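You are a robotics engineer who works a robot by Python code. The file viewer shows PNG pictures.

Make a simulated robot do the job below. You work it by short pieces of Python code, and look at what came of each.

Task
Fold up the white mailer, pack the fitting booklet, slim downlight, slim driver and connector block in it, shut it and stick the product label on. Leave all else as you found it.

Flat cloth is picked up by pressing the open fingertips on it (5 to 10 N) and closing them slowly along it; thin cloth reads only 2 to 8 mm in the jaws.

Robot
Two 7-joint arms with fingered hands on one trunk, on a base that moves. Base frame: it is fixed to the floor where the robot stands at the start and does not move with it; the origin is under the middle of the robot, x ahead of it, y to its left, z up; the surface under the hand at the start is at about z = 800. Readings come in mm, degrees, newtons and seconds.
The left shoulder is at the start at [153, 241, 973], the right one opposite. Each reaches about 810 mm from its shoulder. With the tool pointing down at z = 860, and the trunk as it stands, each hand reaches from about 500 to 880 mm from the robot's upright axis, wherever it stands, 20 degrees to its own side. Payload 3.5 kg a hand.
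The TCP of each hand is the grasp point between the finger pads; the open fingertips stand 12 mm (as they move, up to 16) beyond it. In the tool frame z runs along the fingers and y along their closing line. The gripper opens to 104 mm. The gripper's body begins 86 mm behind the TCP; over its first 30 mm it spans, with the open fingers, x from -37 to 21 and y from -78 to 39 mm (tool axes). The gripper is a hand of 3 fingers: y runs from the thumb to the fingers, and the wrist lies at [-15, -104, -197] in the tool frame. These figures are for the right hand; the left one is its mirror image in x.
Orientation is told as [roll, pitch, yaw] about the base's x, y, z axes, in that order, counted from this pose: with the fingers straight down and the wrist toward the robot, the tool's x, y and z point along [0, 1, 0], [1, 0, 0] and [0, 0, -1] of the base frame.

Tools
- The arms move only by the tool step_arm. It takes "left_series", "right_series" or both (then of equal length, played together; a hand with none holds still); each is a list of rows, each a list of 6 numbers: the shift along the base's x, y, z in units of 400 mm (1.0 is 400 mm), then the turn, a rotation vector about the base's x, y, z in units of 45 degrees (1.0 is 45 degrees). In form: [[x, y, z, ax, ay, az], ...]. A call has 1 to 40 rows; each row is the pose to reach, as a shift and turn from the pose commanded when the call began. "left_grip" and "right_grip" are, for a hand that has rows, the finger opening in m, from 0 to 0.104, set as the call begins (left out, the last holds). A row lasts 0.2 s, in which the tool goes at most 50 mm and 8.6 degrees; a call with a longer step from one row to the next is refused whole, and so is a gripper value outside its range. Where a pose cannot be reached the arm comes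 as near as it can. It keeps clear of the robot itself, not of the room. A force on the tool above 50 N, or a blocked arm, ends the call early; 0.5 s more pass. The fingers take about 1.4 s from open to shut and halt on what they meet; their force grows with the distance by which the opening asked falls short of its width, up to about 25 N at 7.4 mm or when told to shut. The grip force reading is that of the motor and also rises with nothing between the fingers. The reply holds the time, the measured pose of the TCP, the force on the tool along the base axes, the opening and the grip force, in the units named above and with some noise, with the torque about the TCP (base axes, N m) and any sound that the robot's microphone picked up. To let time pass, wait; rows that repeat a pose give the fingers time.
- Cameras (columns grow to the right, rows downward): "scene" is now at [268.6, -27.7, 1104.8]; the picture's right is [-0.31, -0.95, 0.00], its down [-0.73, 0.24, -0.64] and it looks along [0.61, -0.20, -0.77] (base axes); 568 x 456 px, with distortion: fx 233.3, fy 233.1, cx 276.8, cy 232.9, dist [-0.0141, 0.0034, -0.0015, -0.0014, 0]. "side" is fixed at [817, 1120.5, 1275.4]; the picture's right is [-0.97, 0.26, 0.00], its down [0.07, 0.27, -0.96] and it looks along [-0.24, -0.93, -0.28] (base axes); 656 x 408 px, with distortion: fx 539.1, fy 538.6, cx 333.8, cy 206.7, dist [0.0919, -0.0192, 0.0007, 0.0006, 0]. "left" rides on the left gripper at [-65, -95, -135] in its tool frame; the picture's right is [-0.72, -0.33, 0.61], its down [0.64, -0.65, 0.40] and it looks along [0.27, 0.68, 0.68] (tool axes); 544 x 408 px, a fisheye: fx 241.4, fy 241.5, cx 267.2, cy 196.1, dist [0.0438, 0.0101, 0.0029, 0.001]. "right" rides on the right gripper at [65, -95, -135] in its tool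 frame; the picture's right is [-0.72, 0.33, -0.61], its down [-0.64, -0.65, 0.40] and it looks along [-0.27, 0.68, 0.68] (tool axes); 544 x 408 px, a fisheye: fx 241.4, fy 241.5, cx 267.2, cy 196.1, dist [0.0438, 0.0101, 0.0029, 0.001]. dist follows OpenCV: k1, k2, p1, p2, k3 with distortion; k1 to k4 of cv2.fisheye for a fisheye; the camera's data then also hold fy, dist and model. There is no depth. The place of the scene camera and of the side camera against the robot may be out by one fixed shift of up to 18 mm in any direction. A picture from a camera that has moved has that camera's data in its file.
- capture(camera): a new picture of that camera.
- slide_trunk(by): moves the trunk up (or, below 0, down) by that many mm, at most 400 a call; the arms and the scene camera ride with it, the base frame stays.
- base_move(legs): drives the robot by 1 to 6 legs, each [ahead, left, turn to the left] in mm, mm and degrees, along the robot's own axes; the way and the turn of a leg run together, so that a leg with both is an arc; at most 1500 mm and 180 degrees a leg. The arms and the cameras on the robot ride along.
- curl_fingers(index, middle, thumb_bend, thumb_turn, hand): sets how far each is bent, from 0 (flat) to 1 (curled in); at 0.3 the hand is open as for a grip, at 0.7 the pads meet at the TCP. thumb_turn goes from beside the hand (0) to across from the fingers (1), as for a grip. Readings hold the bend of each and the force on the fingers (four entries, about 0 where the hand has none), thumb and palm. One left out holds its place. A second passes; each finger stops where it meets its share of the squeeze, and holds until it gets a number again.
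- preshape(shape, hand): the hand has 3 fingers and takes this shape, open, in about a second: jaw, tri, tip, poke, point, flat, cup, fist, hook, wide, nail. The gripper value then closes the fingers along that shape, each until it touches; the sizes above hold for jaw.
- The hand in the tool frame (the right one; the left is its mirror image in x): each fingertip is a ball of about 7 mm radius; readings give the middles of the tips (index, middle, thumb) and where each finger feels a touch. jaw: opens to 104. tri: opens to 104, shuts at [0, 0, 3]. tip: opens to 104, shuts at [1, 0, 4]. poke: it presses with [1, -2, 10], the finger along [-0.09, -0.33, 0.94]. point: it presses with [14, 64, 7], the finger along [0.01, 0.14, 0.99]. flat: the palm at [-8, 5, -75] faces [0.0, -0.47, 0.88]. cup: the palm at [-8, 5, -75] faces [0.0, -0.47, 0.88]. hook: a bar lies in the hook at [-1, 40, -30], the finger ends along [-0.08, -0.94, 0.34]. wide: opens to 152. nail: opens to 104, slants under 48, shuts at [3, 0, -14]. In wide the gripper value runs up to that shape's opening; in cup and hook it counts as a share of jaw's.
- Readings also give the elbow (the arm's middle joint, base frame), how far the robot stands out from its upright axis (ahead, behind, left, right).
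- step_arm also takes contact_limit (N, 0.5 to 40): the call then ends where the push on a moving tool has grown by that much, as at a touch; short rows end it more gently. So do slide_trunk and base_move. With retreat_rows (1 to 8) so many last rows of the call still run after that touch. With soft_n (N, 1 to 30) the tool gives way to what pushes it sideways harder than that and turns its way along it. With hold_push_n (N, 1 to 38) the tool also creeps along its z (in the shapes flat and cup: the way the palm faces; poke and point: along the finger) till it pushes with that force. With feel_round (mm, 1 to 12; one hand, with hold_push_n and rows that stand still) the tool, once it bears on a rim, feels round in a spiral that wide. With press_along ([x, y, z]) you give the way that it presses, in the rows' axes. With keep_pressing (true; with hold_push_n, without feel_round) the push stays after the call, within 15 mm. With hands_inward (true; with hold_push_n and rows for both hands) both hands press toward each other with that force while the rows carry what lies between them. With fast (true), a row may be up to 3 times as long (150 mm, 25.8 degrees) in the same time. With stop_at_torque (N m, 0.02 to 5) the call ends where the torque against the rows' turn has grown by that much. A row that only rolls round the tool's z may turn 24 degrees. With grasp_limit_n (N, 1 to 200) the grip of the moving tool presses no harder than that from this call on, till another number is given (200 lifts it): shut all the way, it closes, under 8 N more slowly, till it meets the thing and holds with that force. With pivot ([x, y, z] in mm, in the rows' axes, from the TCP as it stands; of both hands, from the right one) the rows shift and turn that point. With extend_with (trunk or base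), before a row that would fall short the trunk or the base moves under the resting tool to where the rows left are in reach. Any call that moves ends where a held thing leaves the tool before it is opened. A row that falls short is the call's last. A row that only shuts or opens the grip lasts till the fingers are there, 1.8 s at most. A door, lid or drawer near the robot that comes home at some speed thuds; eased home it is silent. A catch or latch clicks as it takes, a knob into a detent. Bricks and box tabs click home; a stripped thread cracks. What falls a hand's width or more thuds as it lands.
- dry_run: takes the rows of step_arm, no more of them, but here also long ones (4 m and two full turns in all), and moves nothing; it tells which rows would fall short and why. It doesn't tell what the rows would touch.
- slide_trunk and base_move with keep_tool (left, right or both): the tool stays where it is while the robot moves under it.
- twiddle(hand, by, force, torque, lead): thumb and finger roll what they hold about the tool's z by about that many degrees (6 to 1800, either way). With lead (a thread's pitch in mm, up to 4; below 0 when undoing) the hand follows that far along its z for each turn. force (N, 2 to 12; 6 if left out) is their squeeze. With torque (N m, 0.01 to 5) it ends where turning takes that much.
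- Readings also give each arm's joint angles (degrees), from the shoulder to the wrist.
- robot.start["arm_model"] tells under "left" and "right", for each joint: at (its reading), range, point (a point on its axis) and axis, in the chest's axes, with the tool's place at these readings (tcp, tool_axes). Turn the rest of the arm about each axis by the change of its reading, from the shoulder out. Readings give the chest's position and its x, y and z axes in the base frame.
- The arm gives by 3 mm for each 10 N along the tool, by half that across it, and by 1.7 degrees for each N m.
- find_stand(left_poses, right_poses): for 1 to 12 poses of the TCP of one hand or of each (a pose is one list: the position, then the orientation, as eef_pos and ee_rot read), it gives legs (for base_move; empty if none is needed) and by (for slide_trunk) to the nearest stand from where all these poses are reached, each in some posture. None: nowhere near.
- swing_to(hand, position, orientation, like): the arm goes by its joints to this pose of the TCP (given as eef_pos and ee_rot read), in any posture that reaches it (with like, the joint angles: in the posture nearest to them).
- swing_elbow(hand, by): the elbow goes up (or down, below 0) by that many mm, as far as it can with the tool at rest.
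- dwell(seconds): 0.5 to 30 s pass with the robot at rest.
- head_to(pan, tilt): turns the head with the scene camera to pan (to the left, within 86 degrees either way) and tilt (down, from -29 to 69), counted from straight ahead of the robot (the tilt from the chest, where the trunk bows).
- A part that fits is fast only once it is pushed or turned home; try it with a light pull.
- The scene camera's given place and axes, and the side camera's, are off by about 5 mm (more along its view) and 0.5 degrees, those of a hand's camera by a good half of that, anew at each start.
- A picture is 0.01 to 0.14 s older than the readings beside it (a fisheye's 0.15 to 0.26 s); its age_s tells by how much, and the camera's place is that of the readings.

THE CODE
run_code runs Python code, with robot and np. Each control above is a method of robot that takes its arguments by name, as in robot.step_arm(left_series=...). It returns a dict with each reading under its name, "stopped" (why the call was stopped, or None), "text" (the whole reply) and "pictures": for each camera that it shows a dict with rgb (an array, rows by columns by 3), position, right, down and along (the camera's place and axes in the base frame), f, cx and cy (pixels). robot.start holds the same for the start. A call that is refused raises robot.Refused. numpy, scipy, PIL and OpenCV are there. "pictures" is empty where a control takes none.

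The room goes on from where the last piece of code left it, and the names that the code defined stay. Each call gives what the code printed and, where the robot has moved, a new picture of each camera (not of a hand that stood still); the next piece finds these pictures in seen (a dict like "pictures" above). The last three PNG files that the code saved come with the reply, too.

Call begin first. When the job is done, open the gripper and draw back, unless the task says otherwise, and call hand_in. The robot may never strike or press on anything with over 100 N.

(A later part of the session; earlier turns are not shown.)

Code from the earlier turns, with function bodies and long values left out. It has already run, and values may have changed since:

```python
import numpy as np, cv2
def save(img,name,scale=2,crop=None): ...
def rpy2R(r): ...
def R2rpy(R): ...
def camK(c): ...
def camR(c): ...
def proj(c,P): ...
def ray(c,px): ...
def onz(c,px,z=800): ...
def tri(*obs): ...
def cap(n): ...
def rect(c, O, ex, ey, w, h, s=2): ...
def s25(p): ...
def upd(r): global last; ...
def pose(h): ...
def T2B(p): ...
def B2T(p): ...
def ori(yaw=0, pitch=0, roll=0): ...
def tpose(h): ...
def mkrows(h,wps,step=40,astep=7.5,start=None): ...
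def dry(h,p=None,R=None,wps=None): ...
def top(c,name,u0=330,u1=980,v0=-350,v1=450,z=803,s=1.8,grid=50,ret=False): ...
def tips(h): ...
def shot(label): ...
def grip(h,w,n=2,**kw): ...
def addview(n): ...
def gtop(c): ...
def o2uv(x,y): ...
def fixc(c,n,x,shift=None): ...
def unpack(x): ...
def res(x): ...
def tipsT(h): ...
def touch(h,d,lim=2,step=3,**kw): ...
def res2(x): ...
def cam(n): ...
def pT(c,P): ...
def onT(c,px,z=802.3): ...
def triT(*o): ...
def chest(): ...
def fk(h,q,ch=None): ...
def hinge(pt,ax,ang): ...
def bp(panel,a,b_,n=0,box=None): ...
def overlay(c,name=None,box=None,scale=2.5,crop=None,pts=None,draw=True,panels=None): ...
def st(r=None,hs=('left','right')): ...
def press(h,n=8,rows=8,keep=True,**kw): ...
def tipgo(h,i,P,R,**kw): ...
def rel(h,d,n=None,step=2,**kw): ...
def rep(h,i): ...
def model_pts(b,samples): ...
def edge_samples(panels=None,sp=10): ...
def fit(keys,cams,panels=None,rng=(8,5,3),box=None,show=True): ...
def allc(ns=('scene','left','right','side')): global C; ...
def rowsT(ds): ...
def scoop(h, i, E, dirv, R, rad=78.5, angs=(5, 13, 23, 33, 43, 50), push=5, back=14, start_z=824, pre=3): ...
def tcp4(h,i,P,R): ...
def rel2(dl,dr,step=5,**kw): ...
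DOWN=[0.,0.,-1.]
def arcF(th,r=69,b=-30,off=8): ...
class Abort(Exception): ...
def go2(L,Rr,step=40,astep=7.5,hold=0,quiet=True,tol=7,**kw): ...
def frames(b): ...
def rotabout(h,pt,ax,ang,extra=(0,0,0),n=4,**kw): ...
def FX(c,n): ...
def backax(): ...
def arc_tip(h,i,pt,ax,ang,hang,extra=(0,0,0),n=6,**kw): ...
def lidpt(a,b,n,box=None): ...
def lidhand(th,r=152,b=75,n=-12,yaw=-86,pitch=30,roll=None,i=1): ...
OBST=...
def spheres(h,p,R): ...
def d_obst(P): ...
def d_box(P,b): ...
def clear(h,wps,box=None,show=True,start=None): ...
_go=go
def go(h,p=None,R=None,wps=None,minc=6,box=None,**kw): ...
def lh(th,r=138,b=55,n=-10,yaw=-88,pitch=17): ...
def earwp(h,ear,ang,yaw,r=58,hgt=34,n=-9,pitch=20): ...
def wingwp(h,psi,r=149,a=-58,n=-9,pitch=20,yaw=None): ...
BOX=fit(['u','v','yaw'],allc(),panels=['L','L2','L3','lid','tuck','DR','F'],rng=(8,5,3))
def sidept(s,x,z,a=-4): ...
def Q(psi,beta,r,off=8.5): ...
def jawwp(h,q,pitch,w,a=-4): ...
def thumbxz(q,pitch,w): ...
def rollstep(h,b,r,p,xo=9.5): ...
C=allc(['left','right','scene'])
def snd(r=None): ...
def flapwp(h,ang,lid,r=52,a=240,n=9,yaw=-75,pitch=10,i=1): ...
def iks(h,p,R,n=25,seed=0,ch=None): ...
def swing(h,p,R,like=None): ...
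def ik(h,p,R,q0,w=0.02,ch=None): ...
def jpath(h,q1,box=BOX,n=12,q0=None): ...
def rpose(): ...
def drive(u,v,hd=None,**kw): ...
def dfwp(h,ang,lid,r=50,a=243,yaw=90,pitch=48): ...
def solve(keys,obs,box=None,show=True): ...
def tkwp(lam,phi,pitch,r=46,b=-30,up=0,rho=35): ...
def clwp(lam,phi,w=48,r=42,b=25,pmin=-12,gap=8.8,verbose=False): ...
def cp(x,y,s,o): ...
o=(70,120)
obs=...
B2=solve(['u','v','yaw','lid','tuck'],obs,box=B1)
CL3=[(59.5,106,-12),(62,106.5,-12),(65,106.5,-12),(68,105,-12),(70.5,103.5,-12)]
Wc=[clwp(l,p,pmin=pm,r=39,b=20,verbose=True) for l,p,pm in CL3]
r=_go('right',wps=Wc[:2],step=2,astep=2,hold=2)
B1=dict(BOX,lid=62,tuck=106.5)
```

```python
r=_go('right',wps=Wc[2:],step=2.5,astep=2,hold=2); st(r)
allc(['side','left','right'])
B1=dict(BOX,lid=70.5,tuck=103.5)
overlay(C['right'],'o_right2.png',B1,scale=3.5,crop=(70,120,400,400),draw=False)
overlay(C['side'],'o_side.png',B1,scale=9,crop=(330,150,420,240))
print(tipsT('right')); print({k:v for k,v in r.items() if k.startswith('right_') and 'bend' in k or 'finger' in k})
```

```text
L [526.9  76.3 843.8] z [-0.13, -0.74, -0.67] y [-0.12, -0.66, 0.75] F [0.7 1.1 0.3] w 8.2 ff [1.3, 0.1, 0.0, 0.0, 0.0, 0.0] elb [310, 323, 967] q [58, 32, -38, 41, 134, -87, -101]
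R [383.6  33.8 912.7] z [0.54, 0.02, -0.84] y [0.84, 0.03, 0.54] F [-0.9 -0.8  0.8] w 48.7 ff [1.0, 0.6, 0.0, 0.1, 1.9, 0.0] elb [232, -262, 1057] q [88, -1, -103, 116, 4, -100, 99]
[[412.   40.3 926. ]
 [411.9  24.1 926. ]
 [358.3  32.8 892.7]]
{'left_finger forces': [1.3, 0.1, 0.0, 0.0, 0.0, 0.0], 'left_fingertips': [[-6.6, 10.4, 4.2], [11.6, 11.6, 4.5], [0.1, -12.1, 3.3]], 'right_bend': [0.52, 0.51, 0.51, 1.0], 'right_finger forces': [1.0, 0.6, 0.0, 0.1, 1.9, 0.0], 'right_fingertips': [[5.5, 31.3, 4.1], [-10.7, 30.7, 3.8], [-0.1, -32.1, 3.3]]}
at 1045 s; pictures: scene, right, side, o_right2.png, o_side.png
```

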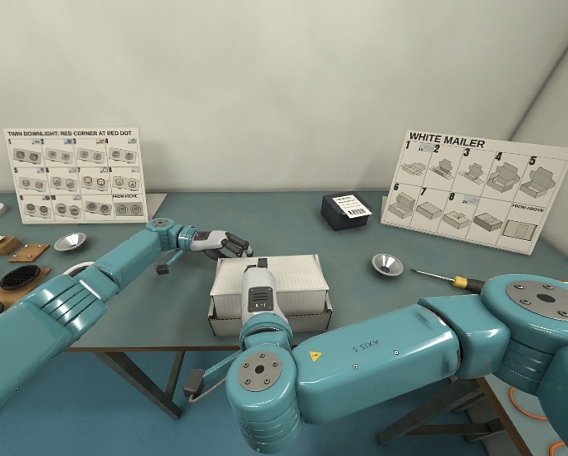

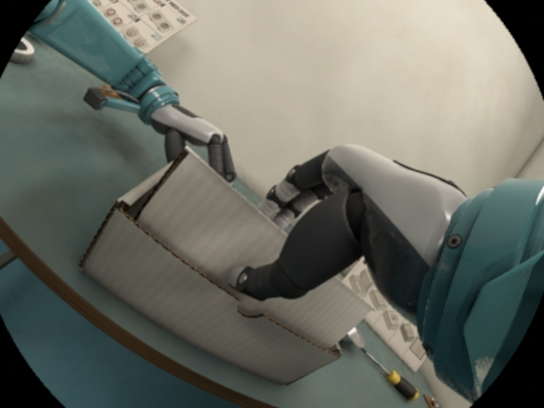

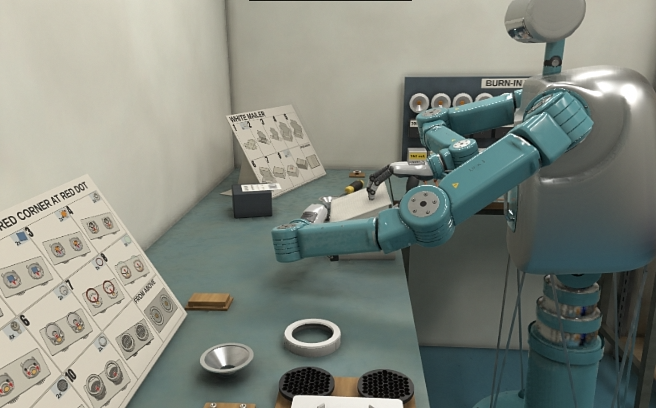

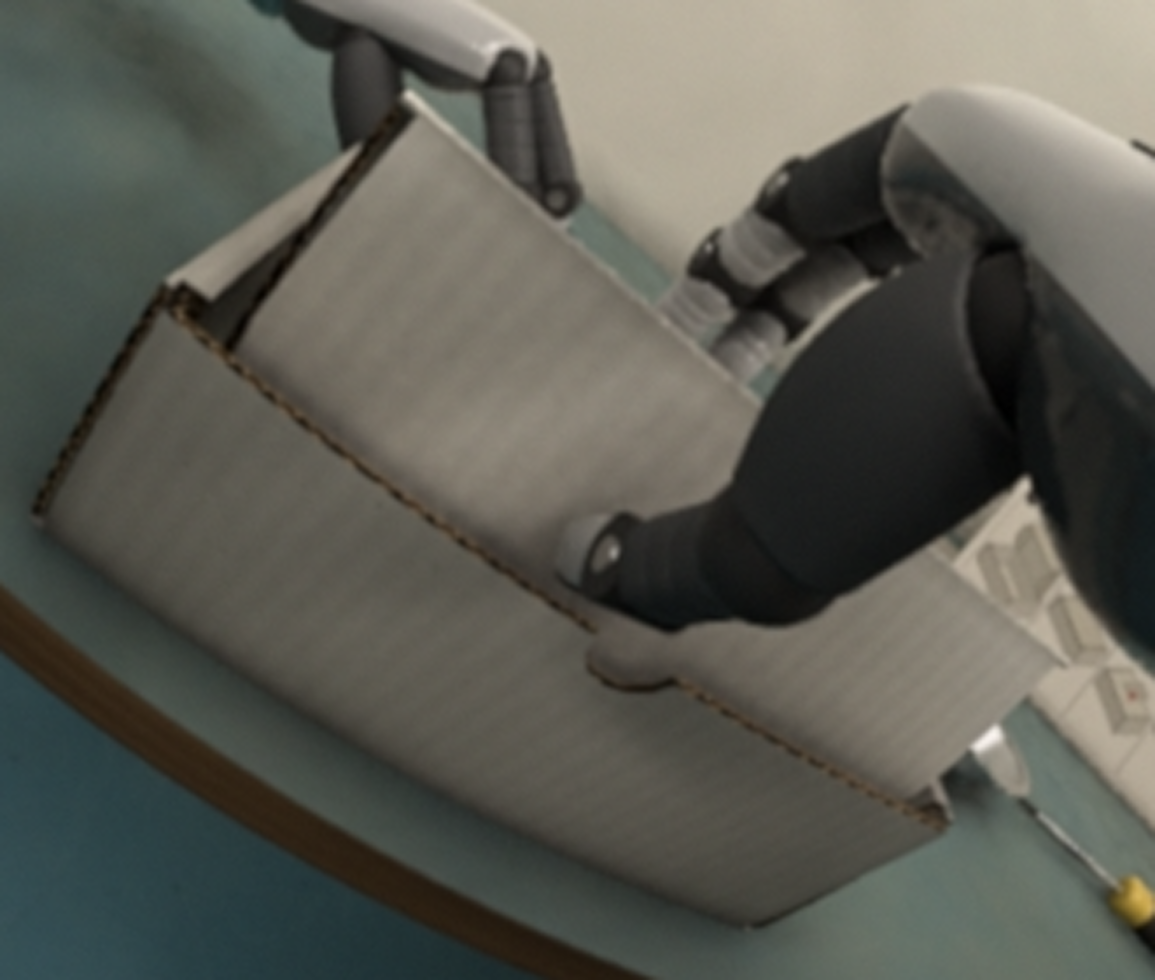

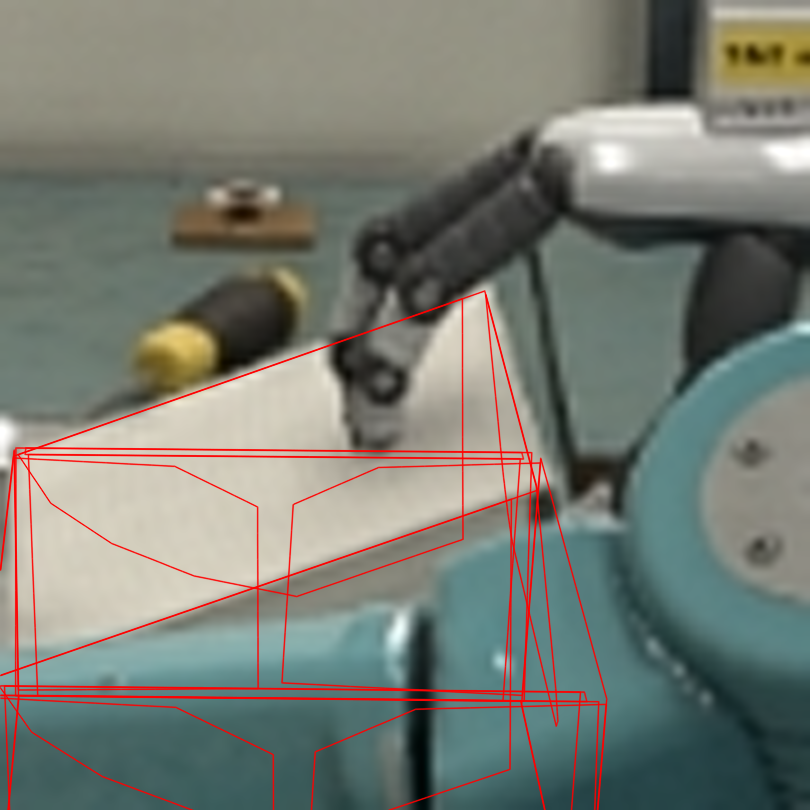

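```python
fi=np.array([-2.6,31,4.0]); p,R=tpose('right'); Fp=p+R@fi; print('fingers',Fp)
# where on the lid
Bc=dict(BOX,lid=70.5); M=np.linalg.inv(frames(Bc)['lid'])@np.r_[Fp,1]; print('lid coords',M)
W=[(Fp-ori(1.8,pt)@fi,ori(1.8,pt)) for pt in (26,20,15)]
r=_go('right',wps=W,step=4,astep=3,hold=1); st(r)
r=upd(robot.curl_fingers(hand='right',thumb_bend=0.3)); st(r,('right',)); print(tipsT('right'))
W=[]
for l in (74,78,82,86,89):
    P=bp('lid',M[0],M[1],M[2],dict(BOX,lid=l)); W.append((P-ori(1.8,15)@fi,ori(1.8,15))); print(l,P)
print(dry('right',wps=W)['text'][:300])
allc(['side','left','right'])
```

```text
fingers [412.   32.2 925.9]
lid coords [267.7  18.4  -6.6   1. ]
L [526.8  76.2 843.6] z [-0.13, -0.74, -0.67] y [-0.12, -0.66, 0.75] F [ 0.5 -0.3  0. ] w 8.2 ff [0.2, 0.0, 0.0, 0.0, 0.0, 0.1] elb [310, 323, 967] q [58, 32, -38, 41, 134, -87, -101]
R [380.9  33.8 924. ] z [0.26, 0.01, -0.97] y [0.97, 0.02, 0.26] F [ 0.9 -0.3  2.7] w 46.4 ff [0.1, 2.1, 0.1, 0.1, 0.0, 0.1] elb [231, -270, 1065] q [88, -1, -89, 112, 26, -97, 89]
R [380.9  33.8 924. ] z [0.26, 0.01, -0.96] y [0.96, 0.02, 0.26] F [-0.4  0.7  2. ] w 74.0 ff [0.1, 1.9, 0.1, 0.0, 0.0, 0.0] elb [231, -270, 1065] q [88, -1, -89, 112, 26, -97, 89]
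[[411.6  40.4 927.4]
 [411.8  24.  928.3]
 [325.4  28.6 906.9]]
74 [409.4  32.1 919.6]
78 [407.   32.  912.3]
82 [405.1  32.  904.7]
86 [403.7  31.9 897.1]
89 [403.   31.9 891.3]
every row is in reach
right fingertips at the last pose, as now bent (base frame): [[396.0, -85.0, 889.0], [392.0, -102.0, 890.0], [311.0, -71.0, 869.0]]
at 1048 s; pictures: scene, right, side
```

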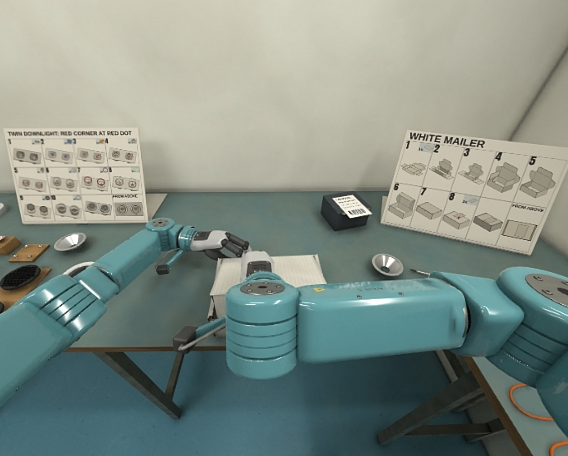

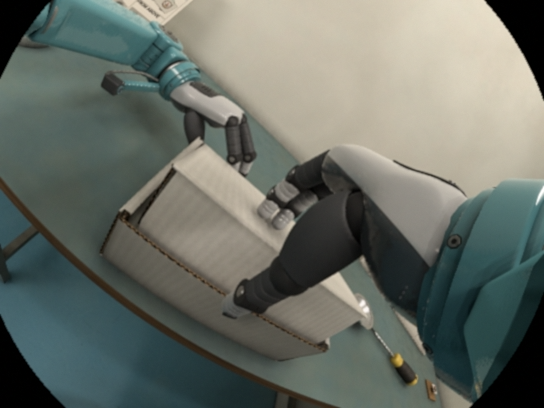

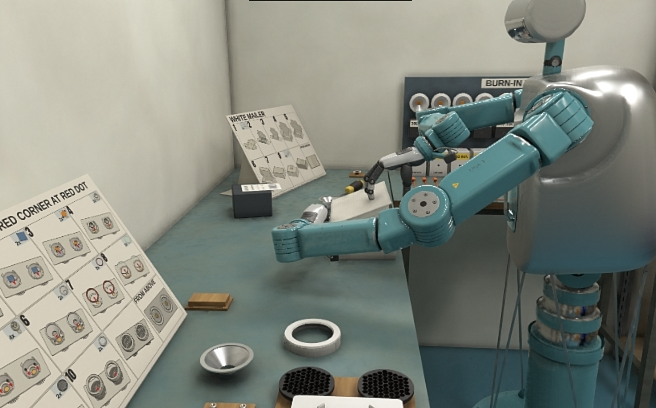

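```python
r=_go('right',wps=W[:3],step=3,astep=3,contact_limit=8); st(r); snd(r) if 'snd' in globals() else None
print(tipsT('right'))
r=_go('right',wps=W[3:],step=2,astep=3,contact_limit=8); st(r)
print(tipsT('right'))
allc(['side','left','right'])
overlay(C['right'],'o_right2.png',B1,scale=3.5,crop=(70,100,400,380),draw=False)
overlay(C['side'],'o_side.png',dict(BOX,lid=89,tuck=90),scale=9,crop=(320,150,420,240))
```

```text
L [526.8  76.1 843.8] z [-0.13, -0.74, -0.67] y [-0.12, -0.66, 0.75] F [ 1.5 -0.1 -0.1] w 8.2 ff [0.2, 0.0, 0.0, 0.0, 0.0, 0.1] elb [312, 329, 967] q [58, 32, -38, 42, 134, -86, -100]
R [375.4  33.2 899.6] z [0.26, 0.01, -0.97] y [0.97, 0.03, 0.26] F [-0.4 -0.7  1.3] w 74.9 ff [0.1, 1.9, 0.0, 0.0, 0.0, 0.0] elb [231, -266, 1059] q [87, -1, -93, 112, 24, -96, 91]
[[406.1  40.  902.8]
 [406.4  23.6 903.9]
 [318.9  27.2 883.4]]
L [526.9  76.3 843.7] z [-0.13, -0.74, -0.67] y [-0.12, -0.66, 0.75] F [ 0.6 -0.5 -0.6] w 8.2 ff [0.1, 0.0, 0.1, 0.1, 0.1, 0.0] elb [312, 329, 967] q [58, 32, -38, 42, 134, -86, -101]
R [372.5  33.8 886.9] z [0.26, 0.01, -0.97] y [0.97, 0.03, 0.26] F [-0.8 -0.5  1.3] w 75.0 ff [0.1, 1.5, 0.0, 0.1, 0.1, 0.1] elb [228, -267, 1048] q [86, -1, -94, 112, 22, -96, 91]
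[[403.2  40.6 890. ]
 [404.4  23.7 891.6]
 [316.   27.6 870.8]]
at 1052 s; pictures: scene, right, side, o_right2.png, o_side.png
```

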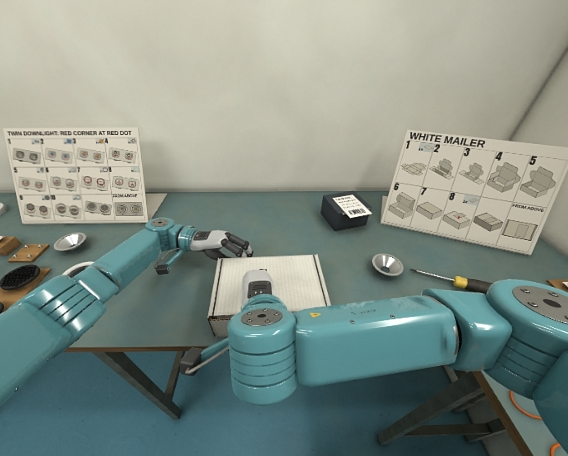

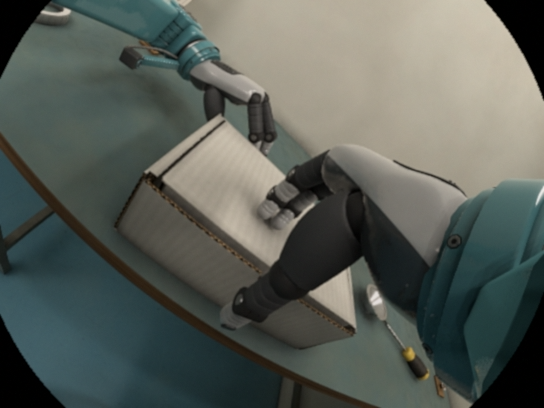

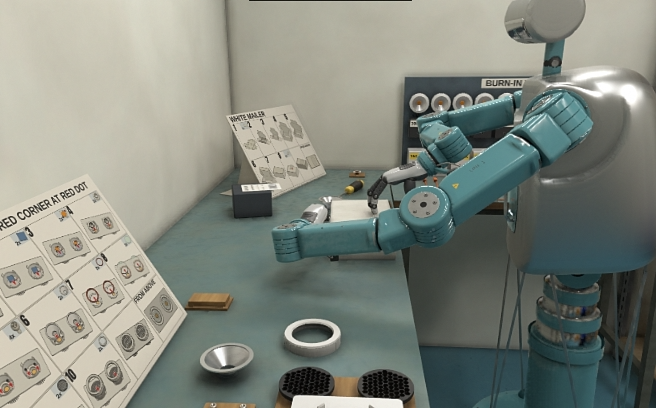

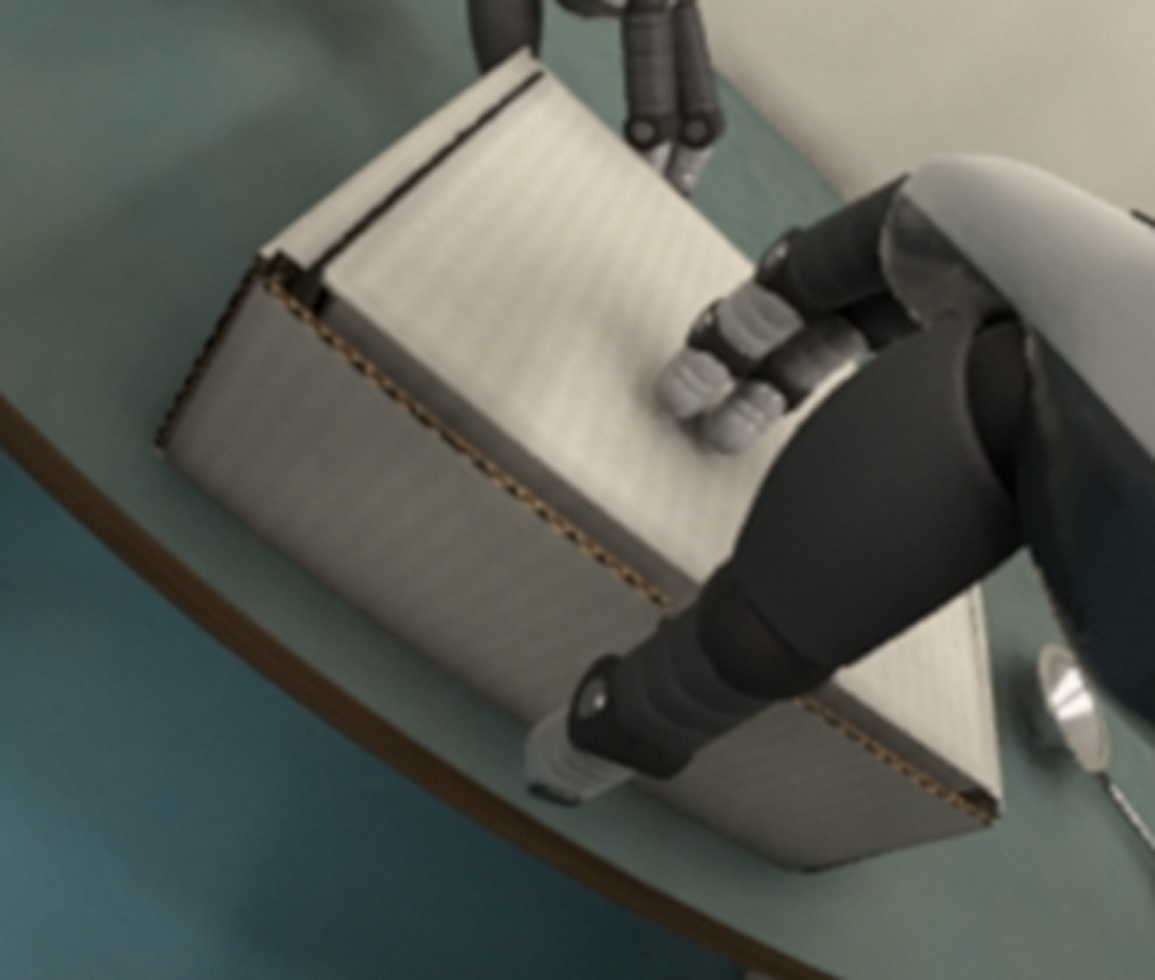

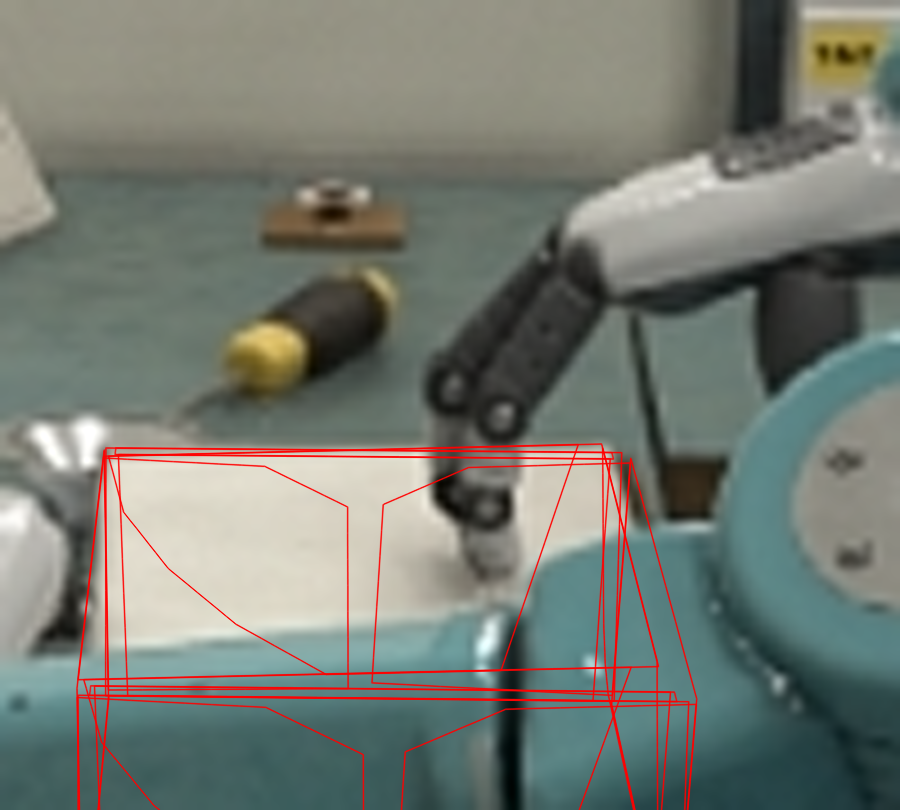

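```python
for i in range(4):
    r=rel('right',(0,0,-4),step=1,contact_limit=4); st(r,('right',)); print(tipsT('right')[:2])
    if r['stopped'] or sum(r['right_finger forces'][:2])>5: break
allc(['side','left','right'])
overlay(C['right'],'o_right2.png',B1,scale=3.5,crop=(70,80,400,380),draw=False)
```

```text
R [371.3  32.3 882.1] z [0.26, 0.0, -0.97] y [0.97, 0.03, 0.26] F [ 1.3  0.8 -0.1] w 75.0 ff [0.0, 1.4, 0.0, 0.0, 0.1, 0.0] elb [228, -267, 1045] q [85, -1, -95, 112, 22, -96, 92]
[[402.   39.  885.2]
 [401.8  22.  886.9]]
R [371.9  32.8 880.6] z [0.26, 0.0, -0.97] y [0.96, 0.02, 0.26] F [0.2 0.4 4.3] w 75.0 ff [0.0, 4.7, 0.0, 0.0, 0.0, 0.1] elb [227, -264, 1044] q [85, -1, -95, 112, 21, -96, 92]
[[402.6  39.3 883.9]
 [403.7  22.2 885.3]]
STOPPED stopped in row 4 (right hand): the force on the tool changed by as much as was asked; the commanded 
STOPPED: stopped in row 4 (right hand): the force on the tool changed by as much as was asked; the commanded pose now lies on the row's line, as far along as the tool go
R [372.4  32.6 880.9] z [0.26, 0.0, -0.96] y [0.96, 0.03, 0.26] F [ 0.2 -0.6  2.4] w 75.7 ff [0.1, 2.9, 0.1, 0.0, 0.0, 0.1] elb [224, -267, 1044] q [85, -1, -95, 112, 21, -96, 92]
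[[403.1  40.2 884.9]
 [403.4  22.6 885.7]]
at 1056 s; pictures: scene, right, side, o_right2.png
```

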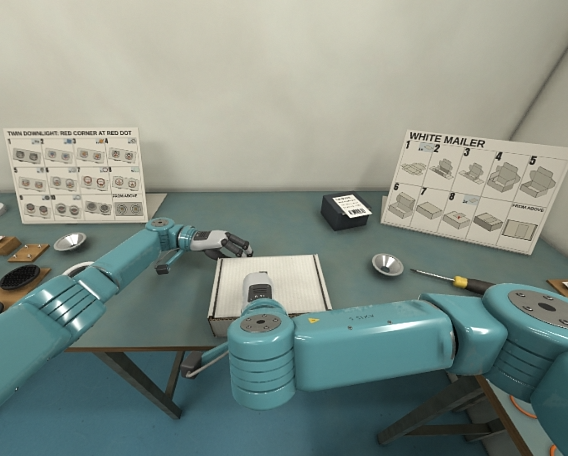

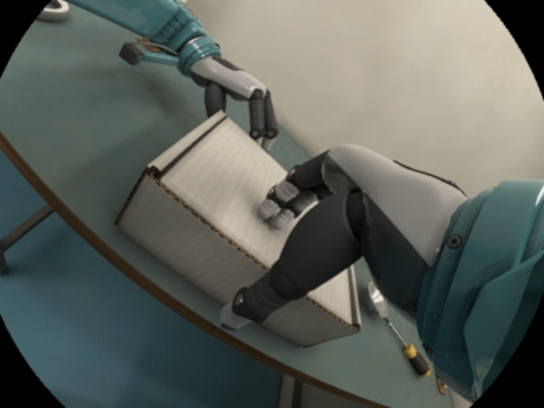

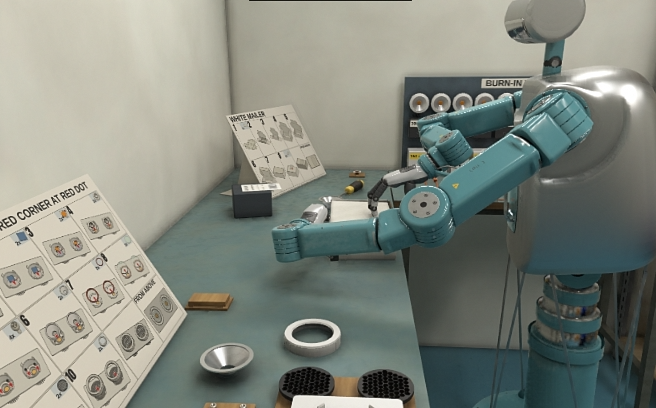

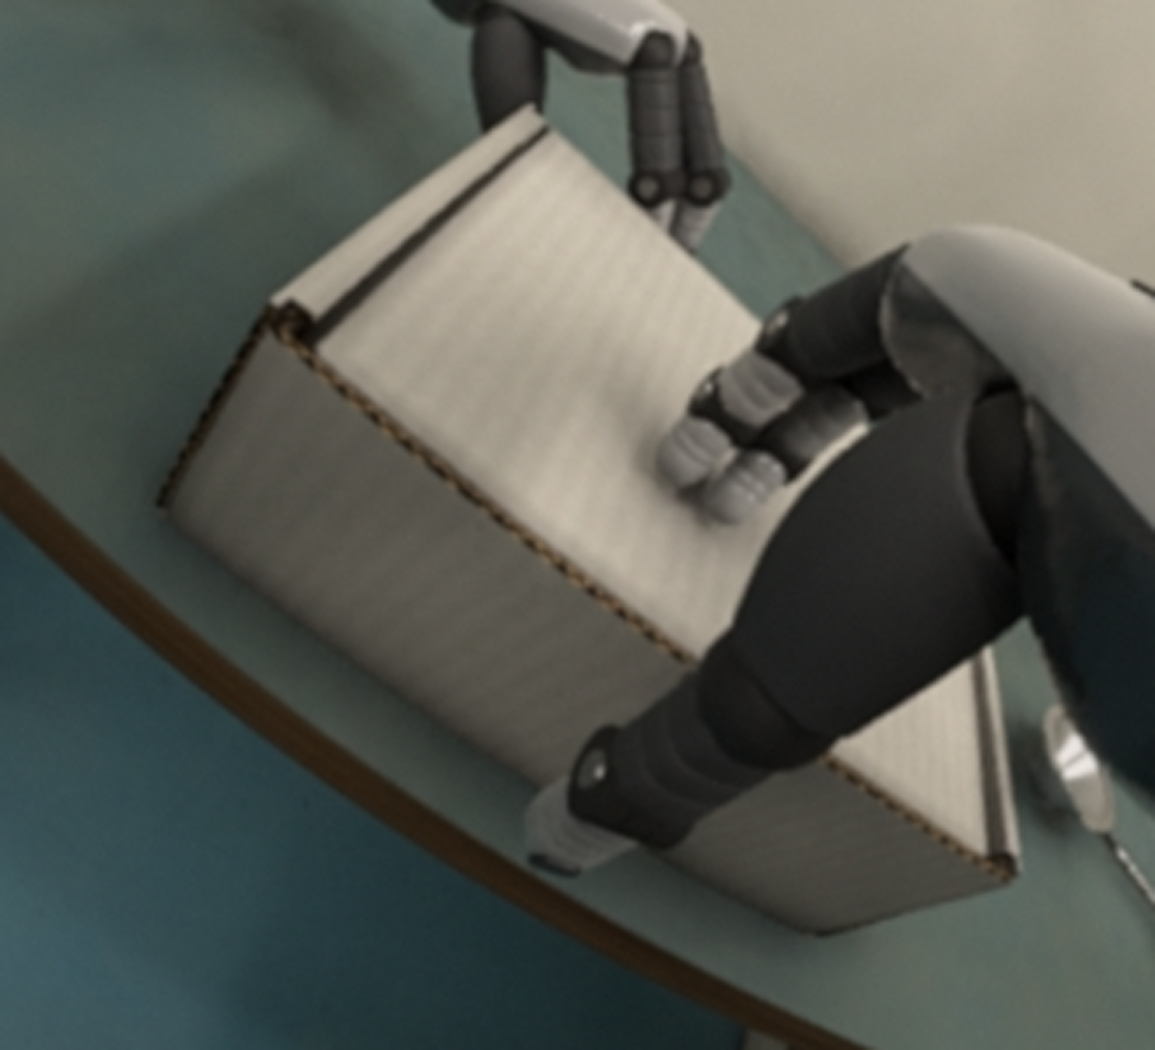

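```python
r=press('right',6,rows=8,keep=False,press_along=DOWN); print(tipsT('right')[:2])
for i in range(6):
    r=rel('right',(0,0,3),step=1); print(tipsT('right')[:2,2],r['right_finger forces'],B2T(r['right_ft_force'])); snd(r)
allc(['side','left','right'])
overlay(C['right'],'o_right2.png',B1,scale=3.5,crop=(70,80,400,380),draw=False)
overlay(C['left'],'o_left.png',B1,scale=2,draw=False)
```

```text
R [372.5  32.6 880.5] z [0.26, 0.0, -0.96] y [0.96, 0.03, 0.26] F [-0.4 -0.7  5.9] w 75.7 ff [0.0, 5.9, 0.0, 0.0, 0.0, 0.0] elb [224, -267, 1044] q [85, -1, -95, 111, 21, -96, 92]
[[403.3  40.3 884.5]
 [404.7  22.  885.4]]
[884.9 885.3] [0.0, 1.0, 0.1, 0.1, 0.0, 0.1] [1.  0.1 1.1]
[887.6 888.1] [0.1, 0.0, 0.0, 0.0, 0.1, 0.0] [0.  0.9 0.2]
[891.1 891.6] [0.0, 0.0, 0.0, 0.0, 0.0, 0.1] [ 0.8 -0.2 -0.3]
[894.4 894.9] [0.1, 0.1, 0.0, 0.0, 0.0, 0.1] [-0.3  0.4  0.4]
[896.9 897.4] [0.1, 0.0, 0.0, 0.0, 0.0, 0.1] [ 0.2 -0.   0.7]
[900.2 900.7] [0.0, 0.0, 0.0, 0.0, 0.1, 0.0] [0.4 0.1 0.6]
at 1063 s; pictures: scene, right, side, o_right2.png, o_left.png
```

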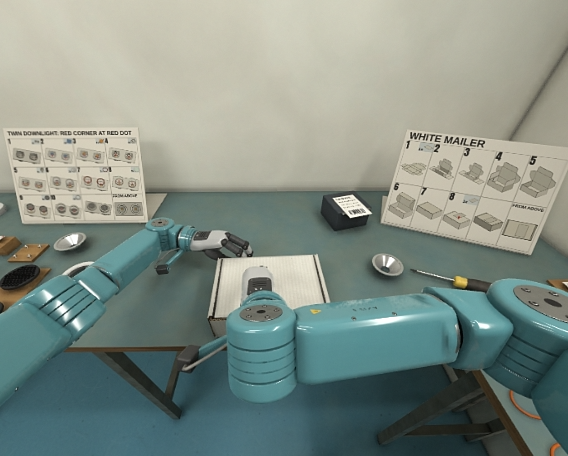

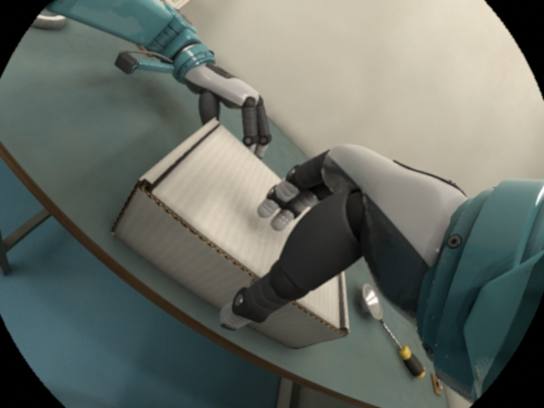

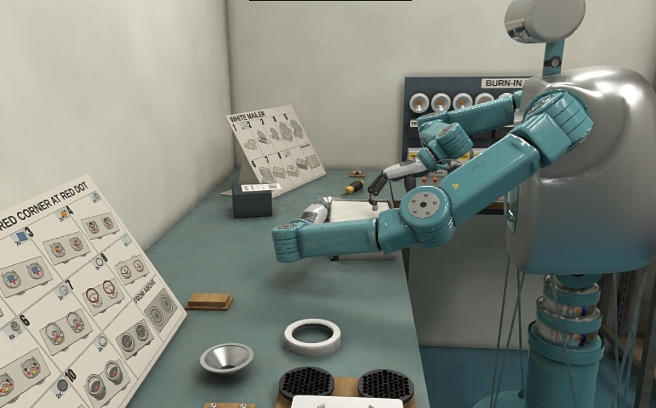

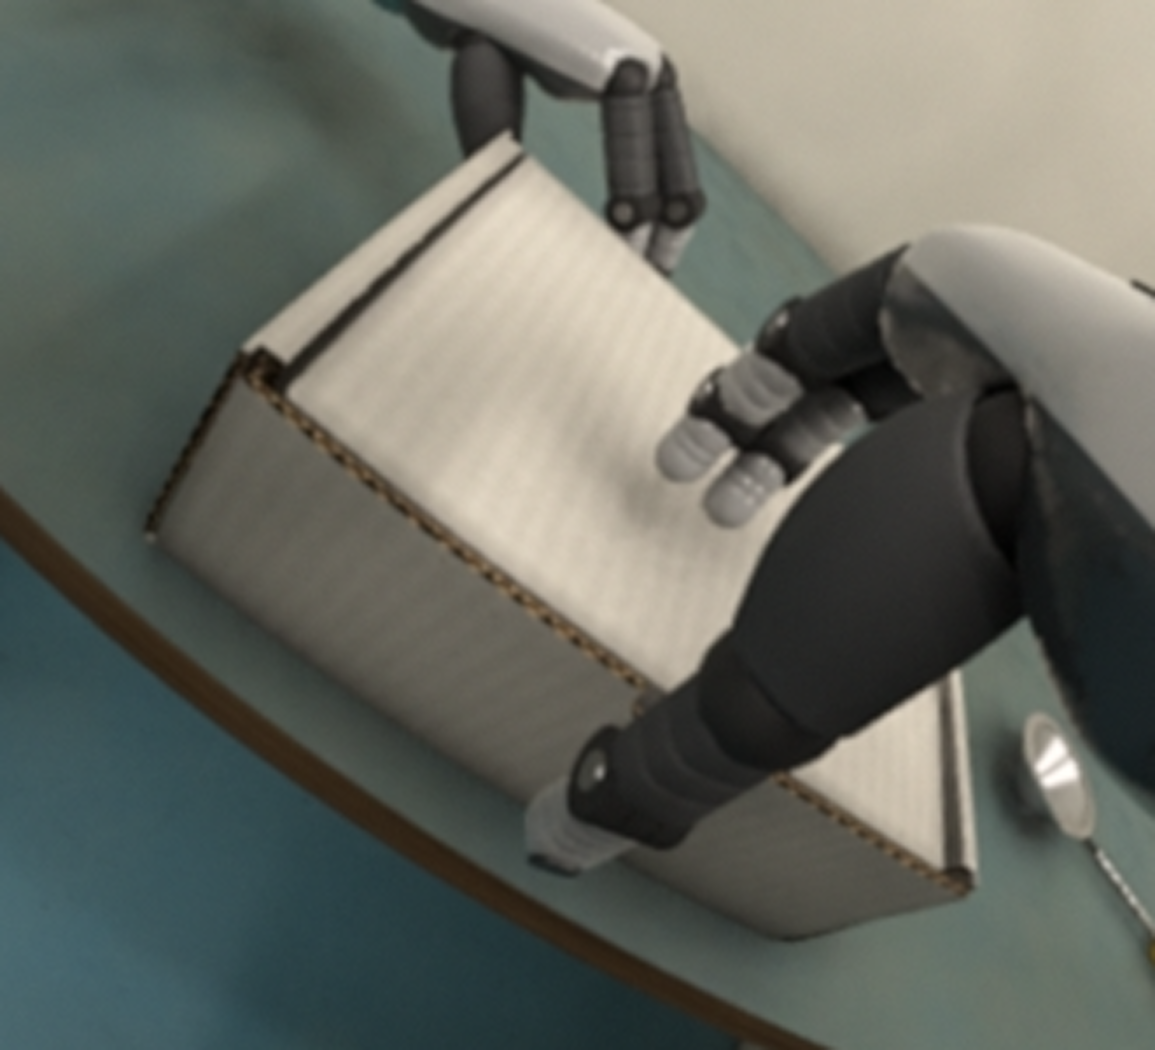

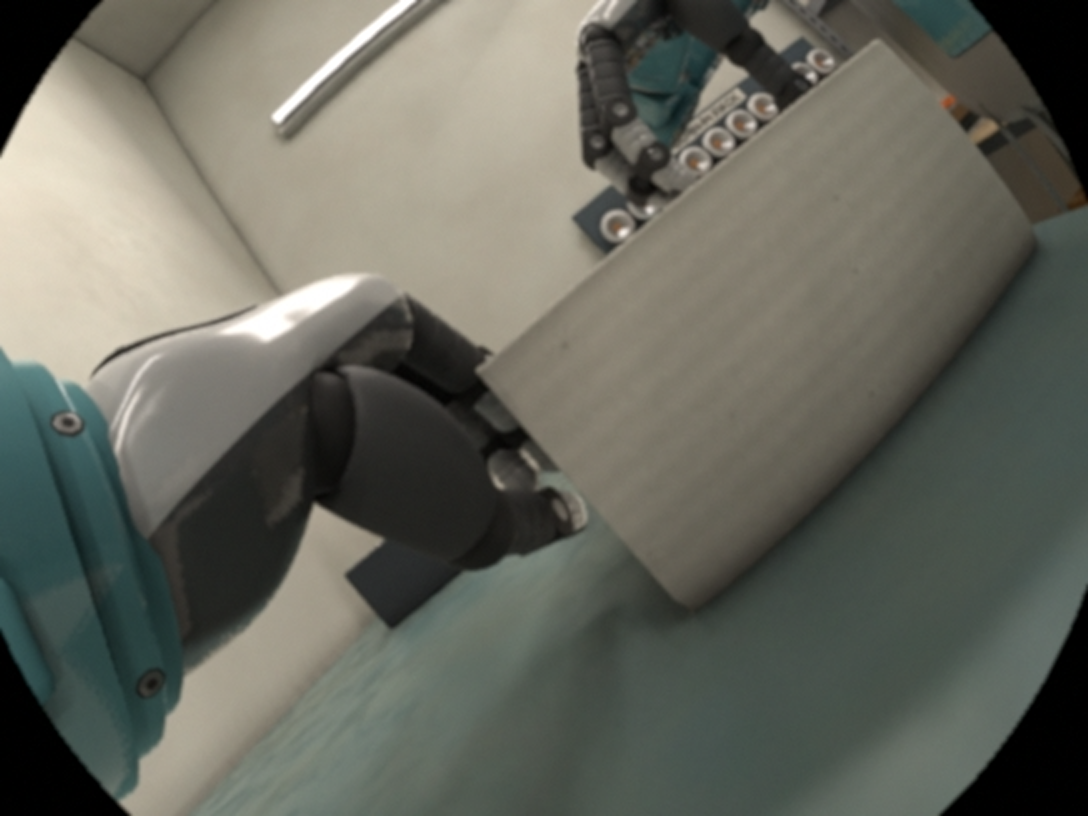

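```python
BOX.update(lid=92,tuck=88,u=434.5)
p,R=tpose('right')
go('right',p+[5,0,80],R,step=20,box=None)
pl,Rl=tpose('left')
rel('left',(12,8,0),step=4)
go('left',pl+[12,70,110],Rl,step=25)
st()
print(OBST)
print(dry('right',wps=[((430,-150,1010),ori(0,15))])['text'][:200])
```

```text
L [540.  149.4 952.1] z [-0.13, -0.73, -0.67] y [-0.12, -0.66, 0.75] F [ 0.9 -0.   0.4] w 8.1 ff [0.0, 0.0, 0.2, 0.0, 0.0, 0.1] elb [315, 378, 1011] q [64, 44, -34, 50, 138, -92, -88]
R [375.2  33.8 977.7] z [0.25, 0.0, -0.97] y [0.97, 0.03, 0.25] F [ 0.2 -0.6 -0.5] w 75.7 ff [0.0, 0.1, 0.0, 0.0, 0.1, 0.0] elb [240, -263, 1123] q [99, -2, -86, 113, 38, -99, 91]
{'ring': ('c', 505, 505, 52, 828), 'refl': ('c', 533, -303, 42, 830), 'refl2': ('c', 635, 612, 42, 830), 'disp': ('b', 765, -243, 15.5, 70, 64, 882), 'screw': ('b', 490, -470, 22, 20, 110, 830), 'grille': ('b', 450, 660, 0, 110, 55, 830), 'riser': ('b', 724, 376, 0, 50, 30, 816)}
every row is in reach
right fingertips at the last pose, as now bent (base frame): [[396.0, -279.0, 1013.0], [390.0, -295.0, 1013.0], [309.0, -262.0, 992.0]]
at 1067 s; pictures: scene, right, left, side
```

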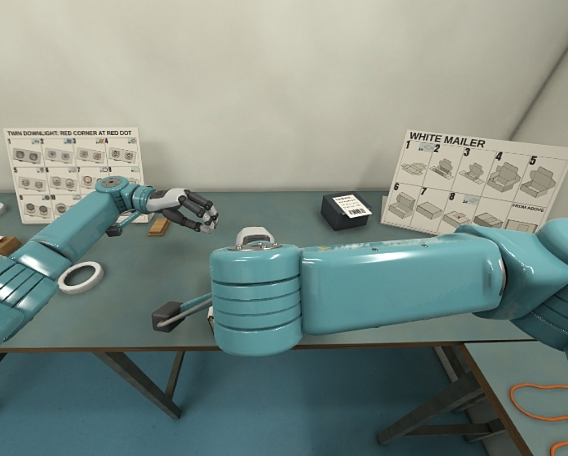

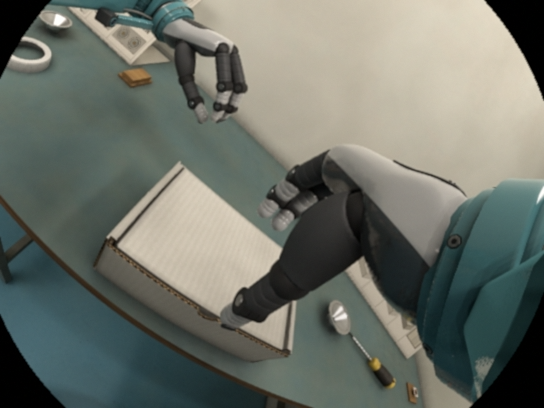

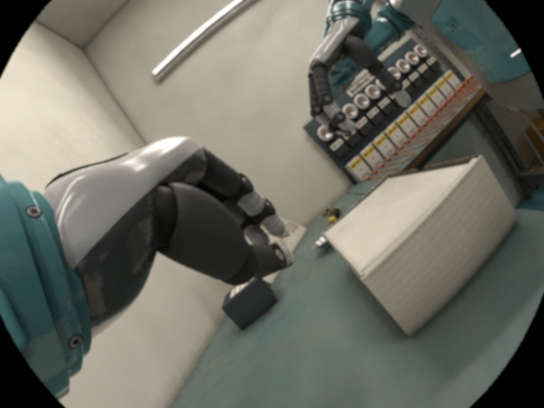

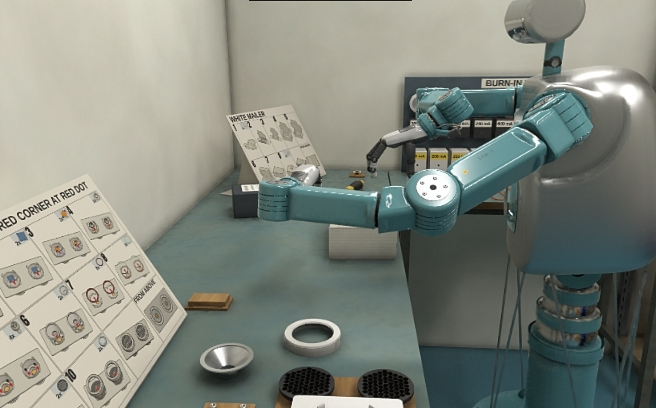

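```python
print(dry('left',wps=[((500,200,1020),ori(-70,40)),((420,200,1040),ori(-40,25))])['text'][:200])
print(dry('right',wps=[((430,-150,1010),ori(0,15)),((560,-260,1010),ori(10,35))])['text'][:200])
go('right',wps=[((430,-150,1010),ori(0,15)),((560,-260,1010),ori(10,35))],box=BOX,grip=70)
go('left',wps=[((500,200,1020),ori(-70,40)),((420,200,1040),ori(-40,25))],box=BOX)
st()
allc(['scene','side','left','right'])
overlay(C['scene'],'o_scene.png',BOX,scale=6,crop=(190,180,400,360),draw=False)
overlay(C['right'],'o_right.png',BOX,scale=2,draw=False)
```

```text
every row is in reach
left fingertips at the last pose, as now bent (base frame): [[462.0, 47.0, 1042.0], [476.0, 56.0, 1042.0], [456.0, 69.0, 1034.0]]
every row is in reach
right fingertips at the last pose, as now bent (base frame): [[482.0, -418.0, 1023.0], [480.0, -435.0, 1023.0], [406.0, -418.0, 974.0]]
R [ 560.7 -256.8 1002.9] z [0.56, 0.11, -0.82] y [0.81, 0.15, 0.57] F [-0.   0.4  0.8] w 71.5 ff [0.1, 0.0, 0.0, 0.0, 0.0, 0.0] elb [129, -455, 1095] q [91, 41, -81, 94, 33, -34, 54]
Traceback (most recent call last):
  File "code182", line 3, in <module>
    go('right',wps=[((430,-150,1010),ori(0,15)),((560,-260,1010),ori(10,35))],box=BOX,grip=70)
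    ~~^^^^^^^^^^^^^^^^^^^^^^^^^^^^^^^^^^^^^^^^^^^^^^^^^^^^^^^^^^^^^^^^^^^^^^^^^^^^^^^^^^^^^^^^
  File "code59", line 50, in go
    return _go(h,wps=wps,**kw)
  File "code30", line 17, in go
    if not soft and (err>tol or r['stopped']): raise Abort('off target by %.1f'%err)
                                               ^^^^^^^^^^^^^^^^^^^^^^^^^^^^^^^^^^^^^
Abort: off target by 7.8
at 1070 s; pictures: scene, right, side
```

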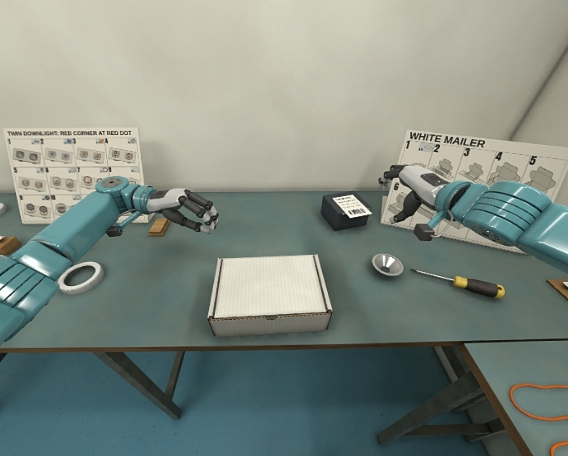

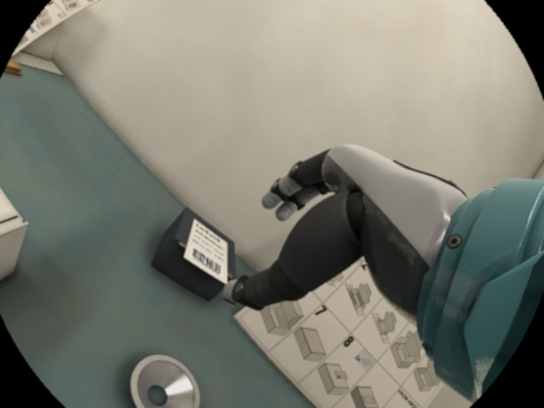

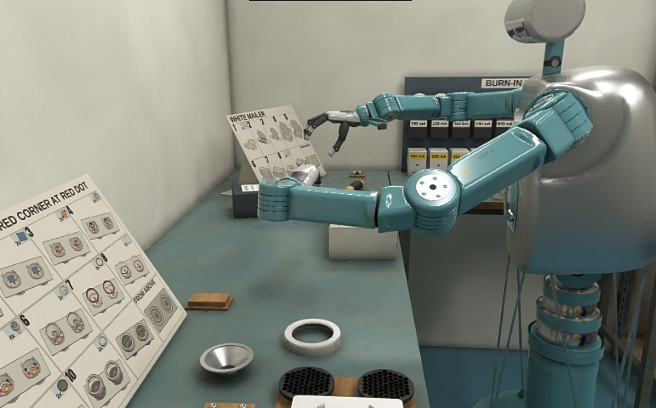

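```python
go('left',wps=[((500,200,1020),ori(-70,40)),((420,200,1040),ori(-40,25))],box=BOX,hold=2,tol=15)
st()
allc(['scene','side','left','right'])
overlay(C['scene'],'o_scene.png',BOX,scale=6,crop=(190,180,400,360),draw=False)
overlay(C['right'],'o_right.png',BOX,scale=8,crop=(140,190,260,310),draw=False)
overlay(C['right'],'o_right2.png',BOX,scale=5,crop=(230,270,470,408),draw=False)
```

```text
L [ 418.  199. 1042.] z [0.32, -0.27, -0.91] y [0.69, -0.58, 0.42] F [ 0.1 -0.7  0.2] w 8.1 ff [0.0, 0.0, 0.0, 0.0, 0.0, 0.0] elb [108, 479, 1320] q [27, 132, -26, 143, 154, 8, -39]
R [ 560.4 -256.8 1002.9] z [0.56, 0.11, -0.82] y [0.81, 0.15, 0.57] F [-0.2  0.7 -0.8] w 71.5 ff [0.0, 0.1, 0.1, 0.1, 0.0, 0.0] elb [130, -455, 1097] q [92, 41, -82, 94, 32, -34, 55]
at 1073 s; pictures: scene, left, side, o_scene.png, o_right.png, o_right2.png
```

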